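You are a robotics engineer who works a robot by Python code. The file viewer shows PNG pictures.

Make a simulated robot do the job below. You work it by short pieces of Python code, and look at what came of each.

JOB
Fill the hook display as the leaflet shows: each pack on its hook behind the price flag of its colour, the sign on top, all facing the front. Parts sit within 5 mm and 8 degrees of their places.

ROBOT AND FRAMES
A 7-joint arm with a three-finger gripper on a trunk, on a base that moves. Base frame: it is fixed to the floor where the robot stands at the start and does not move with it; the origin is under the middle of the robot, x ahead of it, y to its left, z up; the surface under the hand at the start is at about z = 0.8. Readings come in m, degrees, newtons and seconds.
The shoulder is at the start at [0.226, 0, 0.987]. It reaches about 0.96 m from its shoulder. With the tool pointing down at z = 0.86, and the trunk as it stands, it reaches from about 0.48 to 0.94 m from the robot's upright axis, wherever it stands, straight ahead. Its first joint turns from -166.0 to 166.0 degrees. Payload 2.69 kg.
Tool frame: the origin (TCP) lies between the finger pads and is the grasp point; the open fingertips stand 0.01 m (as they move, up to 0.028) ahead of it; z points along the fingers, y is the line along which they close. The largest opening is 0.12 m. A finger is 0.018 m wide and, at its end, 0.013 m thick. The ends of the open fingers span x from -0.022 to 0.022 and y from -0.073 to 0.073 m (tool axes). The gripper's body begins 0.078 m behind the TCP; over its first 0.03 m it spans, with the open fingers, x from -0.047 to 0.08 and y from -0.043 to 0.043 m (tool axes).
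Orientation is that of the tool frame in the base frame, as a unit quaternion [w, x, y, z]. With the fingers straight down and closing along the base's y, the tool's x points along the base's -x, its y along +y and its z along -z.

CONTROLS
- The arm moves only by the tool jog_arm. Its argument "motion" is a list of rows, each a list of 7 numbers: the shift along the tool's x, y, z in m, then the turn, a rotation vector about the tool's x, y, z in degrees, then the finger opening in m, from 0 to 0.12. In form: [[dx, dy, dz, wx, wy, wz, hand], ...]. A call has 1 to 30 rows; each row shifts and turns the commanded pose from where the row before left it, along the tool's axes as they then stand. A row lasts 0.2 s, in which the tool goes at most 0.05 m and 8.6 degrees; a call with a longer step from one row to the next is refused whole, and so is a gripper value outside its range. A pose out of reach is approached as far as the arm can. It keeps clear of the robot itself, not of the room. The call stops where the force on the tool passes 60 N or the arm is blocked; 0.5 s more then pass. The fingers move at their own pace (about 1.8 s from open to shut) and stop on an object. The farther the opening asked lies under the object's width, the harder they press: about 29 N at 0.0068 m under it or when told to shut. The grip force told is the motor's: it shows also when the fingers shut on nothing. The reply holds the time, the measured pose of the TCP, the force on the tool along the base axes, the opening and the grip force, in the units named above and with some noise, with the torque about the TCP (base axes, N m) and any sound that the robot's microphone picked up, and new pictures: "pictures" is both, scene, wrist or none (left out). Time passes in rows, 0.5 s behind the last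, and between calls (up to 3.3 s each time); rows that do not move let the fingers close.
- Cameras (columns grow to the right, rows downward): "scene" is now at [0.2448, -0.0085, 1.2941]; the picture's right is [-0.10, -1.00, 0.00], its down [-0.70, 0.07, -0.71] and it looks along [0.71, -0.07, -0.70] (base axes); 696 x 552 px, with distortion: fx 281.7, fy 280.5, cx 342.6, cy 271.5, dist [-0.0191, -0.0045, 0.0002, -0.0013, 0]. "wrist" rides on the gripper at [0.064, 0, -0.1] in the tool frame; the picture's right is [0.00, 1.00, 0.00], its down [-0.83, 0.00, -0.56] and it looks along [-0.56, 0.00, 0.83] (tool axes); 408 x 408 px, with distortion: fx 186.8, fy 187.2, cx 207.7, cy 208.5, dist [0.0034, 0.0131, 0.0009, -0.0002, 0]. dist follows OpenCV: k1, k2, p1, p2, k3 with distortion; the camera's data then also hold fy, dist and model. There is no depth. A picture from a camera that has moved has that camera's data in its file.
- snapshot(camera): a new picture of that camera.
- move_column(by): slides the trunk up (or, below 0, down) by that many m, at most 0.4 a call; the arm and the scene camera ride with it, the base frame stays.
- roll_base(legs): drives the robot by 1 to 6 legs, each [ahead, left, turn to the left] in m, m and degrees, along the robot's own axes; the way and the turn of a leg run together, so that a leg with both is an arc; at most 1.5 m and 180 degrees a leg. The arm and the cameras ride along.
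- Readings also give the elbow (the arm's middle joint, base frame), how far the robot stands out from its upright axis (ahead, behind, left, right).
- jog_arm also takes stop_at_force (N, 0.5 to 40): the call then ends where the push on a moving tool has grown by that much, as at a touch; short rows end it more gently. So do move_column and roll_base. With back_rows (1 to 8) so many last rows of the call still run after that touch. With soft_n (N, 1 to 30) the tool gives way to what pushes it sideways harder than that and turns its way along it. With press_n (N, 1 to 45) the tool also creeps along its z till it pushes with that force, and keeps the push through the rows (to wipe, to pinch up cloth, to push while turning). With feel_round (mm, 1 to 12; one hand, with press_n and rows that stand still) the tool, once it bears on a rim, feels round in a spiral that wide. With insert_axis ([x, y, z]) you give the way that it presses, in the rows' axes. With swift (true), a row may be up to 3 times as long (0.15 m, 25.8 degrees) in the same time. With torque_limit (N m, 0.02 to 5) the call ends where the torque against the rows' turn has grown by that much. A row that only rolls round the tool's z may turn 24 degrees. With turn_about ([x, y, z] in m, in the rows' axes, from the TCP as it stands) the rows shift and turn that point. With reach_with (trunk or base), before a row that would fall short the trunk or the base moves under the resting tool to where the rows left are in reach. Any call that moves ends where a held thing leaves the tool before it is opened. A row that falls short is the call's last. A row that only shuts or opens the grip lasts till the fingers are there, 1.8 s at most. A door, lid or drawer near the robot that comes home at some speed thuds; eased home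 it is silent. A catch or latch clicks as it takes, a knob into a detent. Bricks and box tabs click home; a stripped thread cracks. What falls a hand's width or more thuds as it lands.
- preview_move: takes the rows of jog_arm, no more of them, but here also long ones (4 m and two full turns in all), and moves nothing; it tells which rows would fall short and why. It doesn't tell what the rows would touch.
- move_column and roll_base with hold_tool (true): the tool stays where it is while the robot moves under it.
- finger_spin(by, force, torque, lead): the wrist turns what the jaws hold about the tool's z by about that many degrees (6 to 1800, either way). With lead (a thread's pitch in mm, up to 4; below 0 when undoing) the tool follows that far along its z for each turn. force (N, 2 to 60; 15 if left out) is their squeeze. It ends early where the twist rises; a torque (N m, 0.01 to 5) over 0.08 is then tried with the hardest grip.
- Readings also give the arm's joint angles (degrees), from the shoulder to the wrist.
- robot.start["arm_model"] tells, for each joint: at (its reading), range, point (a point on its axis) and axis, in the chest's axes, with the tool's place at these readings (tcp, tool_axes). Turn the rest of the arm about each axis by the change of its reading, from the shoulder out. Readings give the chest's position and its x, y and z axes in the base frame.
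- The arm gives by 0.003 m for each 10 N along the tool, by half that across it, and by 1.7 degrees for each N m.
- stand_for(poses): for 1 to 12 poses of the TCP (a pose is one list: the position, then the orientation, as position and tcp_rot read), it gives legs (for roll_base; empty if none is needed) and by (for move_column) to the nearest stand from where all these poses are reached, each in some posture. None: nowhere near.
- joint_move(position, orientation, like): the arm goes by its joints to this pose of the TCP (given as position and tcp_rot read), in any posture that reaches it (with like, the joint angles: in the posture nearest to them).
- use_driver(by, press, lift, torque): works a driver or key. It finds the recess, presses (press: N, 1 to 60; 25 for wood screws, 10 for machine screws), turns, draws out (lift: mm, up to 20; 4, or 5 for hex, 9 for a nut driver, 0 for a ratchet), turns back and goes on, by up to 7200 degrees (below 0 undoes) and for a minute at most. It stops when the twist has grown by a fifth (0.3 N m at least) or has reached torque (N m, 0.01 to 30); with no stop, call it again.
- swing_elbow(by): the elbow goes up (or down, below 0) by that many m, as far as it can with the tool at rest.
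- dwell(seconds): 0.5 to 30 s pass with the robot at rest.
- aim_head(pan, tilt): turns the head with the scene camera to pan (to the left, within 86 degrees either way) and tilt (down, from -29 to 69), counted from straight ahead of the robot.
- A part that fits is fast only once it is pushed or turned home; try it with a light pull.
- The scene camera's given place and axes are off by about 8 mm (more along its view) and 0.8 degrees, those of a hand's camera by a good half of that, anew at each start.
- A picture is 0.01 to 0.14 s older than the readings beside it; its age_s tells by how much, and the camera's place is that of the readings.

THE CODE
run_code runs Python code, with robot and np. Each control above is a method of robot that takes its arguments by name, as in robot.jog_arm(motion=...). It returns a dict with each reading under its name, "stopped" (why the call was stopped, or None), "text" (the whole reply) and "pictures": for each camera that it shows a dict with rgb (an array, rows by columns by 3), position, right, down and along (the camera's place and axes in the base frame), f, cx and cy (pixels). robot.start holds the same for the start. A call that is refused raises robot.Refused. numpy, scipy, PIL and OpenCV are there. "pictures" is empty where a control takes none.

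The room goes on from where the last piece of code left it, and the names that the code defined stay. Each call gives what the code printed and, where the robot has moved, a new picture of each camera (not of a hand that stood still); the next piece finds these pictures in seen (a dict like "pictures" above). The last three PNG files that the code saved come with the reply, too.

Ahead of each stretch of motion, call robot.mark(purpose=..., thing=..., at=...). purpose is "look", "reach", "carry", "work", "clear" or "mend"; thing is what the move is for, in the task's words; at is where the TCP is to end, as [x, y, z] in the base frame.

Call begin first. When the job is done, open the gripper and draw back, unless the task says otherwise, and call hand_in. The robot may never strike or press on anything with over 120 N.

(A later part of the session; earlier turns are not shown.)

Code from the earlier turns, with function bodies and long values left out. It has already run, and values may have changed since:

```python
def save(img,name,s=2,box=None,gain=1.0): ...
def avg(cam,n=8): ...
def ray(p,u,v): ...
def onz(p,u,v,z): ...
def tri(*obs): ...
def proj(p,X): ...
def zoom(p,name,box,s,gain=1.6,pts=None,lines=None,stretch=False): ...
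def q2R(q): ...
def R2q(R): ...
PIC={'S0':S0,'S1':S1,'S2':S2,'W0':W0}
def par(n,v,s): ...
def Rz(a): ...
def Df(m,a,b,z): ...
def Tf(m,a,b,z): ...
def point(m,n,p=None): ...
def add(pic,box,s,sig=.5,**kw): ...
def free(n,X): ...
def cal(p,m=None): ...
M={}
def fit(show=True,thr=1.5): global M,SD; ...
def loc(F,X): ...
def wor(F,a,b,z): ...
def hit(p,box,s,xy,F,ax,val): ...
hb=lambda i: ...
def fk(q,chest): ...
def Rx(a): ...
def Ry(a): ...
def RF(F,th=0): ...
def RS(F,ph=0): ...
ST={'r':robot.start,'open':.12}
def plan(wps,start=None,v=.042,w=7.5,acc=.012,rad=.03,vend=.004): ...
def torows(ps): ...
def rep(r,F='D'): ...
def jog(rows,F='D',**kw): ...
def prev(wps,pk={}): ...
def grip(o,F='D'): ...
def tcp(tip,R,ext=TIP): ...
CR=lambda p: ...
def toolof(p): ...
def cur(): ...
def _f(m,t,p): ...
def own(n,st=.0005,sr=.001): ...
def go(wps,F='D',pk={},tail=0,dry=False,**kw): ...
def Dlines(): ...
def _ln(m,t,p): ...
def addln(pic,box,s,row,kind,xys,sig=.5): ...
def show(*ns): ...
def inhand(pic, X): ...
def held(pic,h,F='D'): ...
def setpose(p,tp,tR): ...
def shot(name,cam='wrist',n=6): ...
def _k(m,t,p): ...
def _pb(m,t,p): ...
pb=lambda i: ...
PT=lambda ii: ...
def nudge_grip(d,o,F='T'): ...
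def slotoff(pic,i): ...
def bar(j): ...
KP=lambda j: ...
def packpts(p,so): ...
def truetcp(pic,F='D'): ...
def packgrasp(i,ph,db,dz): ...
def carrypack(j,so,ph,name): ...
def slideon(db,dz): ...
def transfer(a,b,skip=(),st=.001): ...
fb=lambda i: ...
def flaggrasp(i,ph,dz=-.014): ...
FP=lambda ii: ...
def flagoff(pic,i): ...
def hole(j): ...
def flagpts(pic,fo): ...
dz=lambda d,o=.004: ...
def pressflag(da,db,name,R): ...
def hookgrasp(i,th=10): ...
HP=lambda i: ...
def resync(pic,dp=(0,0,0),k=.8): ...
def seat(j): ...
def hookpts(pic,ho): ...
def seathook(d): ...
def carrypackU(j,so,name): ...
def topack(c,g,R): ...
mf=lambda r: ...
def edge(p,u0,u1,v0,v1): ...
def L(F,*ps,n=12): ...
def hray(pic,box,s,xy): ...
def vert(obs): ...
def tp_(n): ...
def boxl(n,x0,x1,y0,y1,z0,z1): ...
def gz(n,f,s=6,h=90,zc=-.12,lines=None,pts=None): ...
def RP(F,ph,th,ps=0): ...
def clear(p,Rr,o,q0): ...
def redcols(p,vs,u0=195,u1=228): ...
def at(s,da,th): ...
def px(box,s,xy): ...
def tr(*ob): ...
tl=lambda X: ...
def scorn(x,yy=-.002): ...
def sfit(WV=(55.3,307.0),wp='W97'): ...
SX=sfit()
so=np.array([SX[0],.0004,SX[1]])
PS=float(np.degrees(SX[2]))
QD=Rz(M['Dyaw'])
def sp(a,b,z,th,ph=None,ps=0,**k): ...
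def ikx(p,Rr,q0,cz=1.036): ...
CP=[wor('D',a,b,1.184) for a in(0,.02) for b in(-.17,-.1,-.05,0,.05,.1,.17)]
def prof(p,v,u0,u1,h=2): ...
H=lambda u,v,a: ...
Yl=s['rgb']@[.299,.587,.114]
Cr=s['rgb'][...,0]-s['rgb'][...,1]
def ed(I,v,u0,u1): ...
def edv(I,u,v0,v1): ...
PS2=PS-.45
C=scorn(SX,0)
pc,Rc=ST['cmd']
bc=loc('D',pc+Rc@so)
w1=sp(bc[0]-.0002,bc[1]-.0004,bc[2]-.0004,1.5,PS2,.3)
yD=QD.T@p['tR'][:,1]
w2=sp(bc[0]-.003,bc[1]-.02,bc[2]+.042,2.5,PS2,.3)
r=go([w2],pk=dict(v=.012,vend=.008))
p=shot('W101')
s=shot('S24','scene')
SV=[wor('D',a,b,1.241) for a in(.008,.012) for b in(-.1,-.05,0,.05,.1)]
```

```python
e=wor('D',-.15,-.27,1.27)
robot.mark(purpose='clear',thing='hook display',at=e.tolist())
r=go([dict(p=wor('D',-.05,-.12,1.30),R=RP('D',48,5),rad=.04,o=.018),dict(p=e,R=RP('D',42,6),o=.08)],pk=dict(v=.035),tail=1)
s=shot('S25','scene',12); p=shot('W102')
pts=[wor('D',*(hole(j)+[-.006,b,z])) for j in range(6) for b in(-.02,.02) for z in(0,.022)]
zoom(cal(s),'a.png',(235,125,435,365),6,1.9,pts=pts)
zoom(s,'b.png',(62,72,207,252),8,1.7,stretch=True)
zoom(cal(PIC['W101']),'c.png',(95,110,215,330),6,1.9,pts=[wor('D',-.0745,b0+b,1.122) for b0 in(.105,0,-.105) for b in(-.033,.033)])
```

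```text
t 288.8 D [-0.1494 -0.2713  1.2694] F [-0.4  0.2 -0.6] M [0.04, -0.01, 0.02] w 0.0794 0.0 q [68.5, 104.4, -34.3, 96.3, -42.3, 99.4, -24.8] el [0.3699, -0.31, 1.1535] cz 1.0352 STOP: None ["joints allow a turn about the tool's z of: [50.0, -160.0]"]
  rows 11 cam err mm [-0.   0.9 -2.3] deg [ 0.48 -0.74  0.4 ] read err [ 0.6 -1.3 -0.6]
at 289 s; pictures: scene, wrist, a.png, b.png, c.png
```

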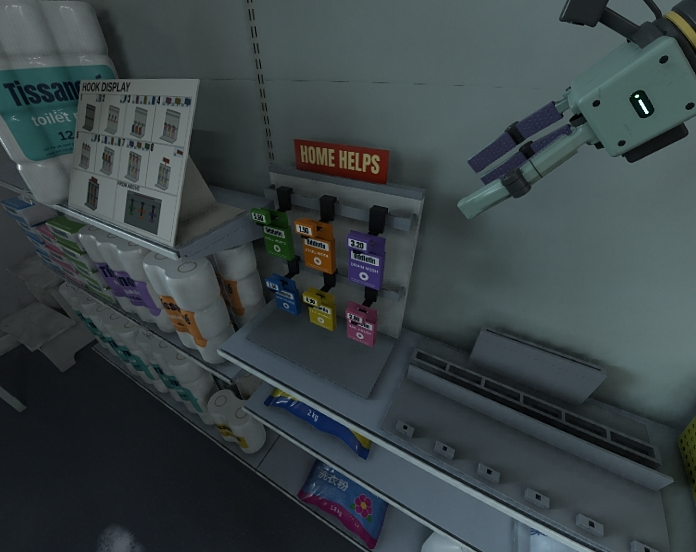

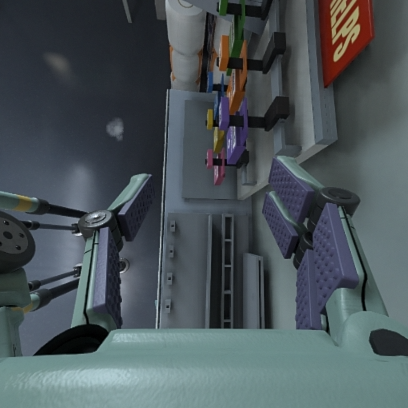

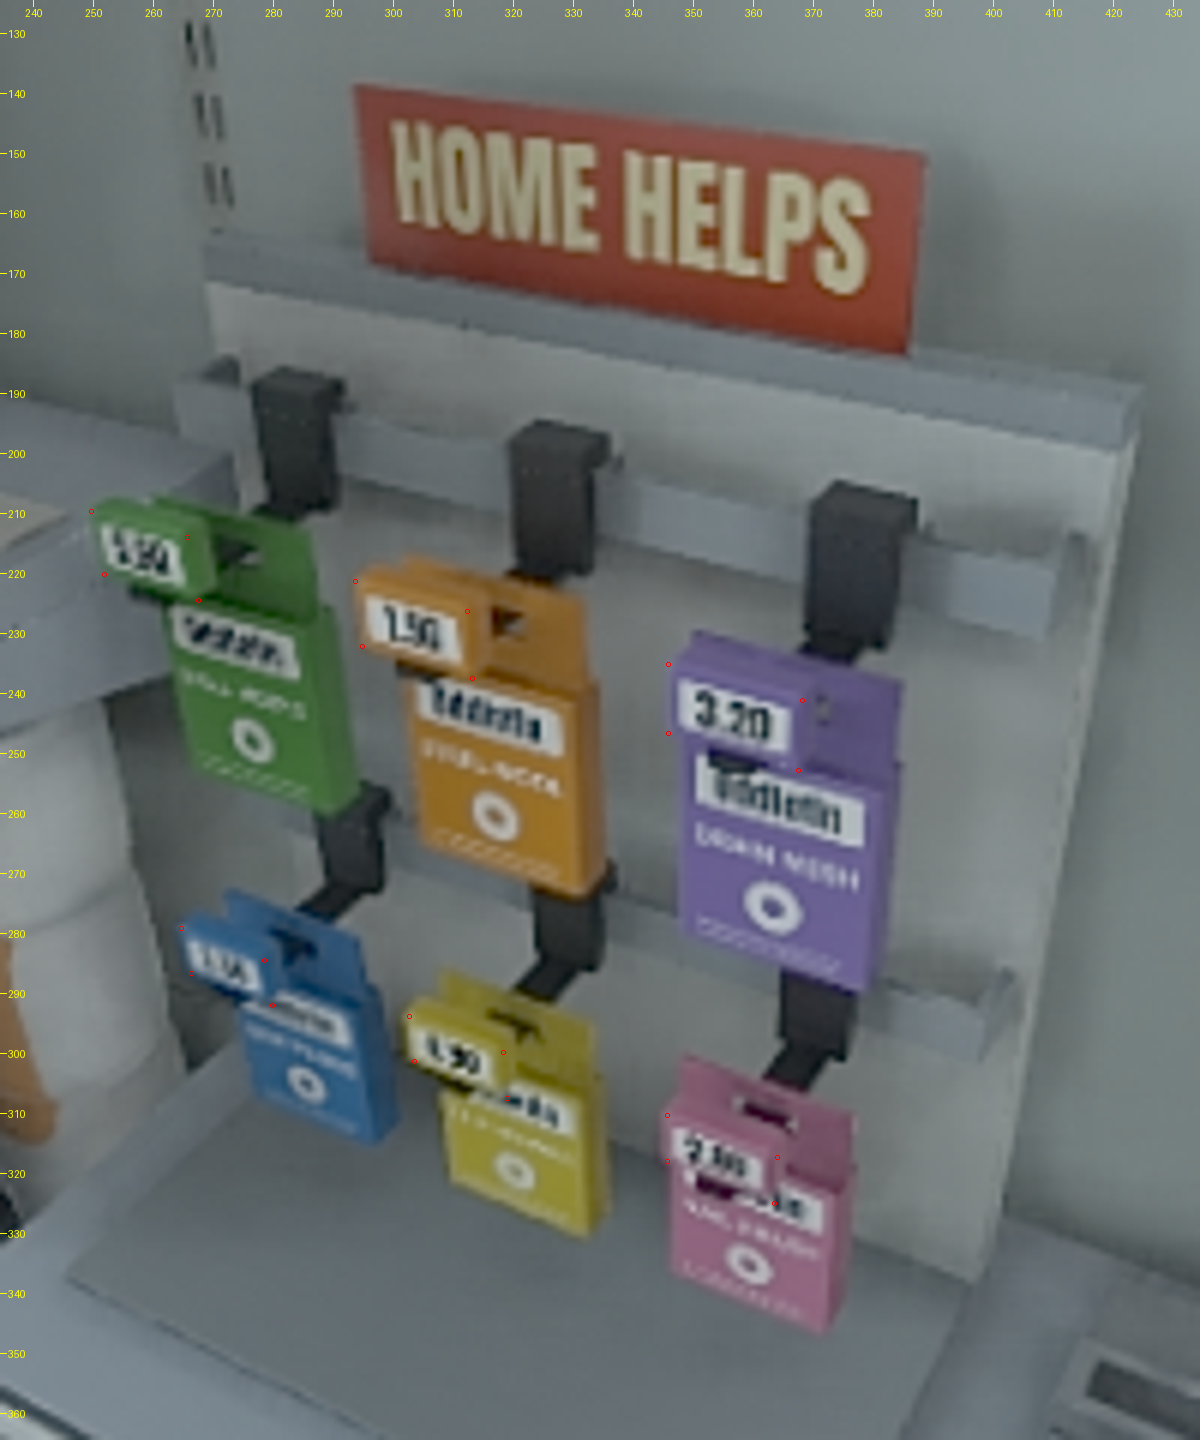

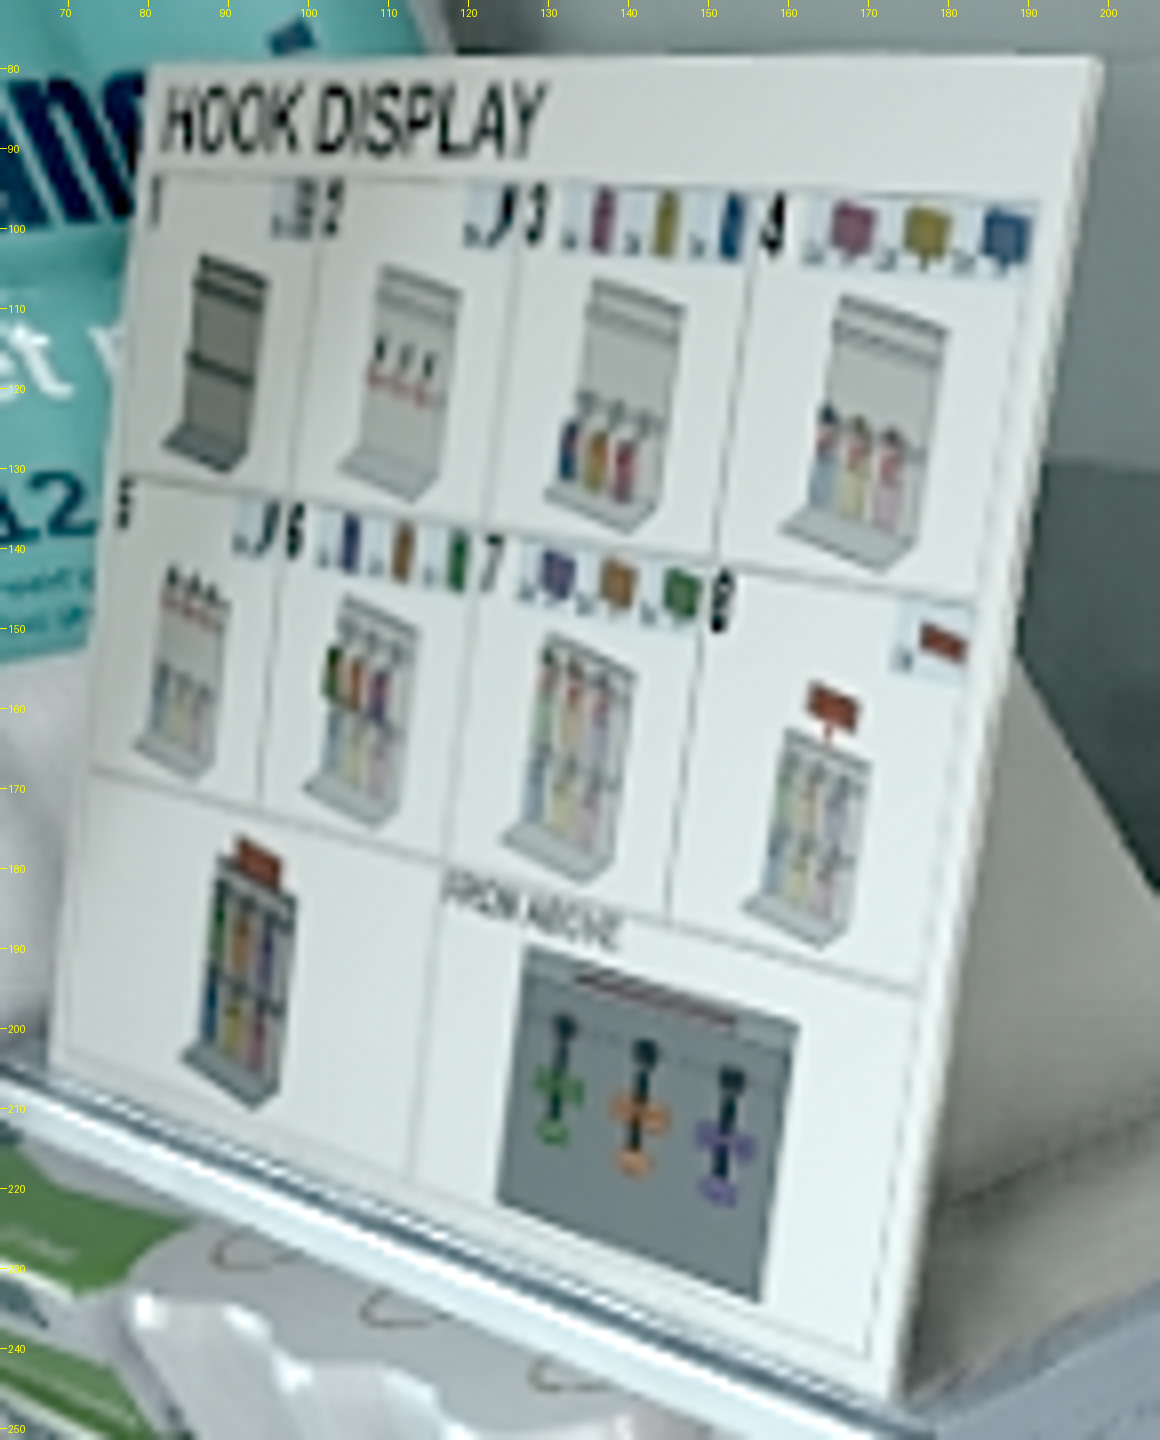

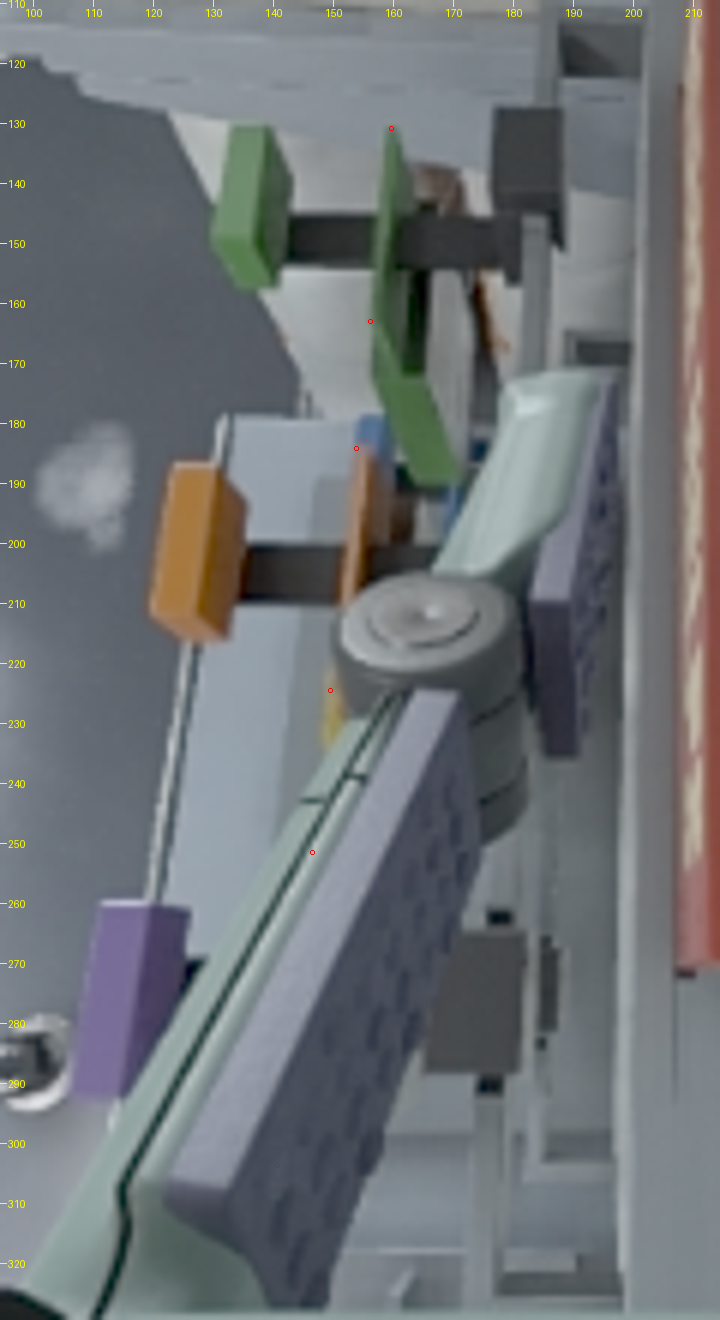

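```python
bx=(235,125,435,365); s=PIC['S25']
for n,b0,l,r_,ring in(('green',.105,(155,496),(312,527),(253,741)),('orange',0,(405,555),(583,598),(497,816)),('purple',-.105,(693,632),(904,680),(773,907)),('blue',.105,(223,889),(358,936),(307,1084)),('yellow',0,(440,969),(592,1021),(514,1172)),('pink',-.105,(681,1054),(855,1114),(750,1264))):
    a,b=hit(s,bx,6,l,'D',0,-.0745),hit(s,bx,6,r_,'D',0,-.0745); c=hit(s,bx,6,ring,'D',0,-.0745-.0015-M['Pd'])
    print(n,'side off mm',round(((a[1]+b[1])/2-b0)*1000,1),'ring',round((c[1]-b0)*1000,1),'top z',round((a[2]+b[2])/2,4),'roll',round(np.degrees((a[2]-b[2])/(a[1]-b[1])),1))
zoom(cal(PIC['W102']),'a.png',(190,0,300,200),7,1.9,pts=[wor('D',-.0745,b0+b,z) for b0 in(.105,0,-.105) for b in(-.033,.033) for z in(1.122,.952)])
```

```text
green side off mm -0.6 ring -2.8 top z 1.1221 roll -2.7
orange side off mm -0.0 ring -2.8 top z 1.1225 roll -0.6
purple side off mm 0.6 ring -0.7 top z 1.1217 roll -1.6
blue side off mm 2.9 ring -0.9 top z 0.9499 roll -1.1
yellow side off mm 1.8 ring 0.7 top z 0.95 roll -1.6
pink side off mm 2.8 ring 1.1 top z 0.9516 roll -1.4
at 289 s; pictures: a.png
```

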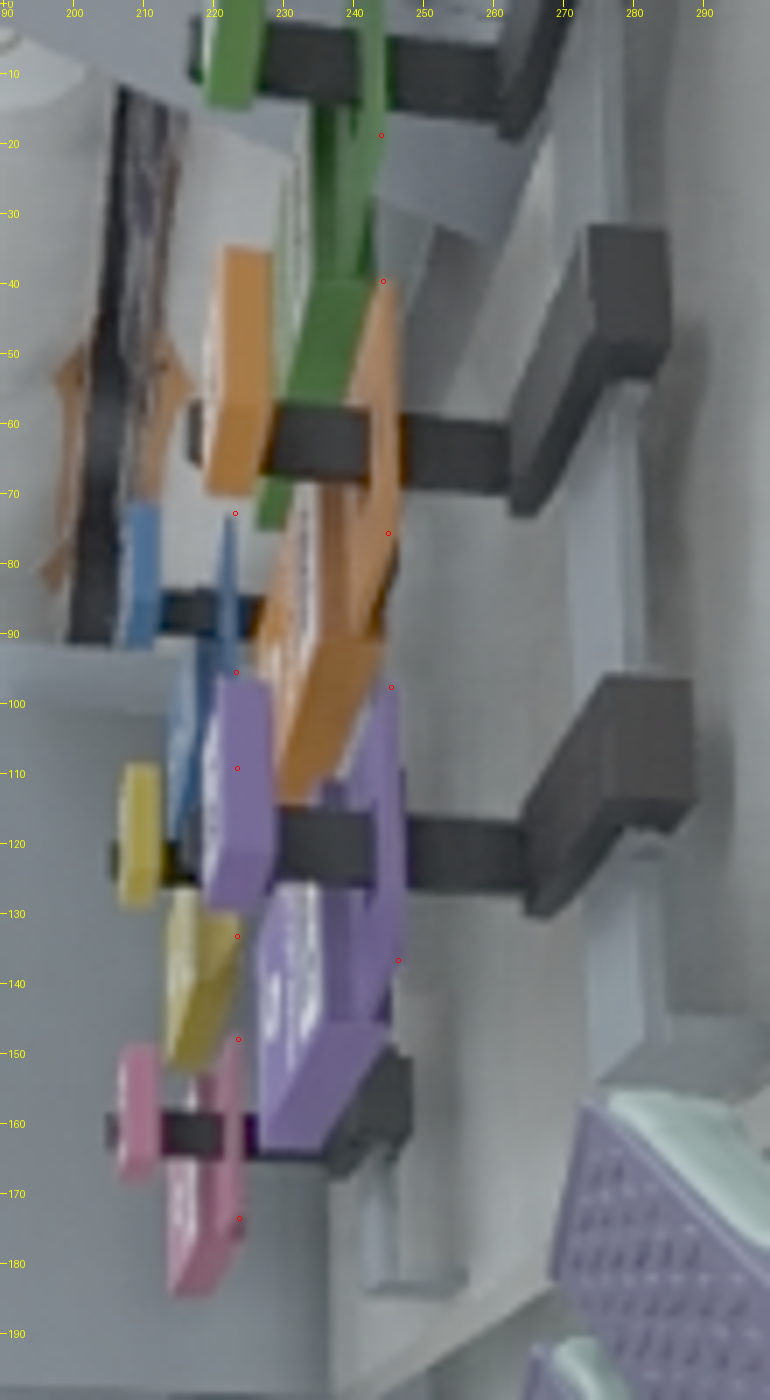

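Request:
hand_in()

```text
Handed in.
```

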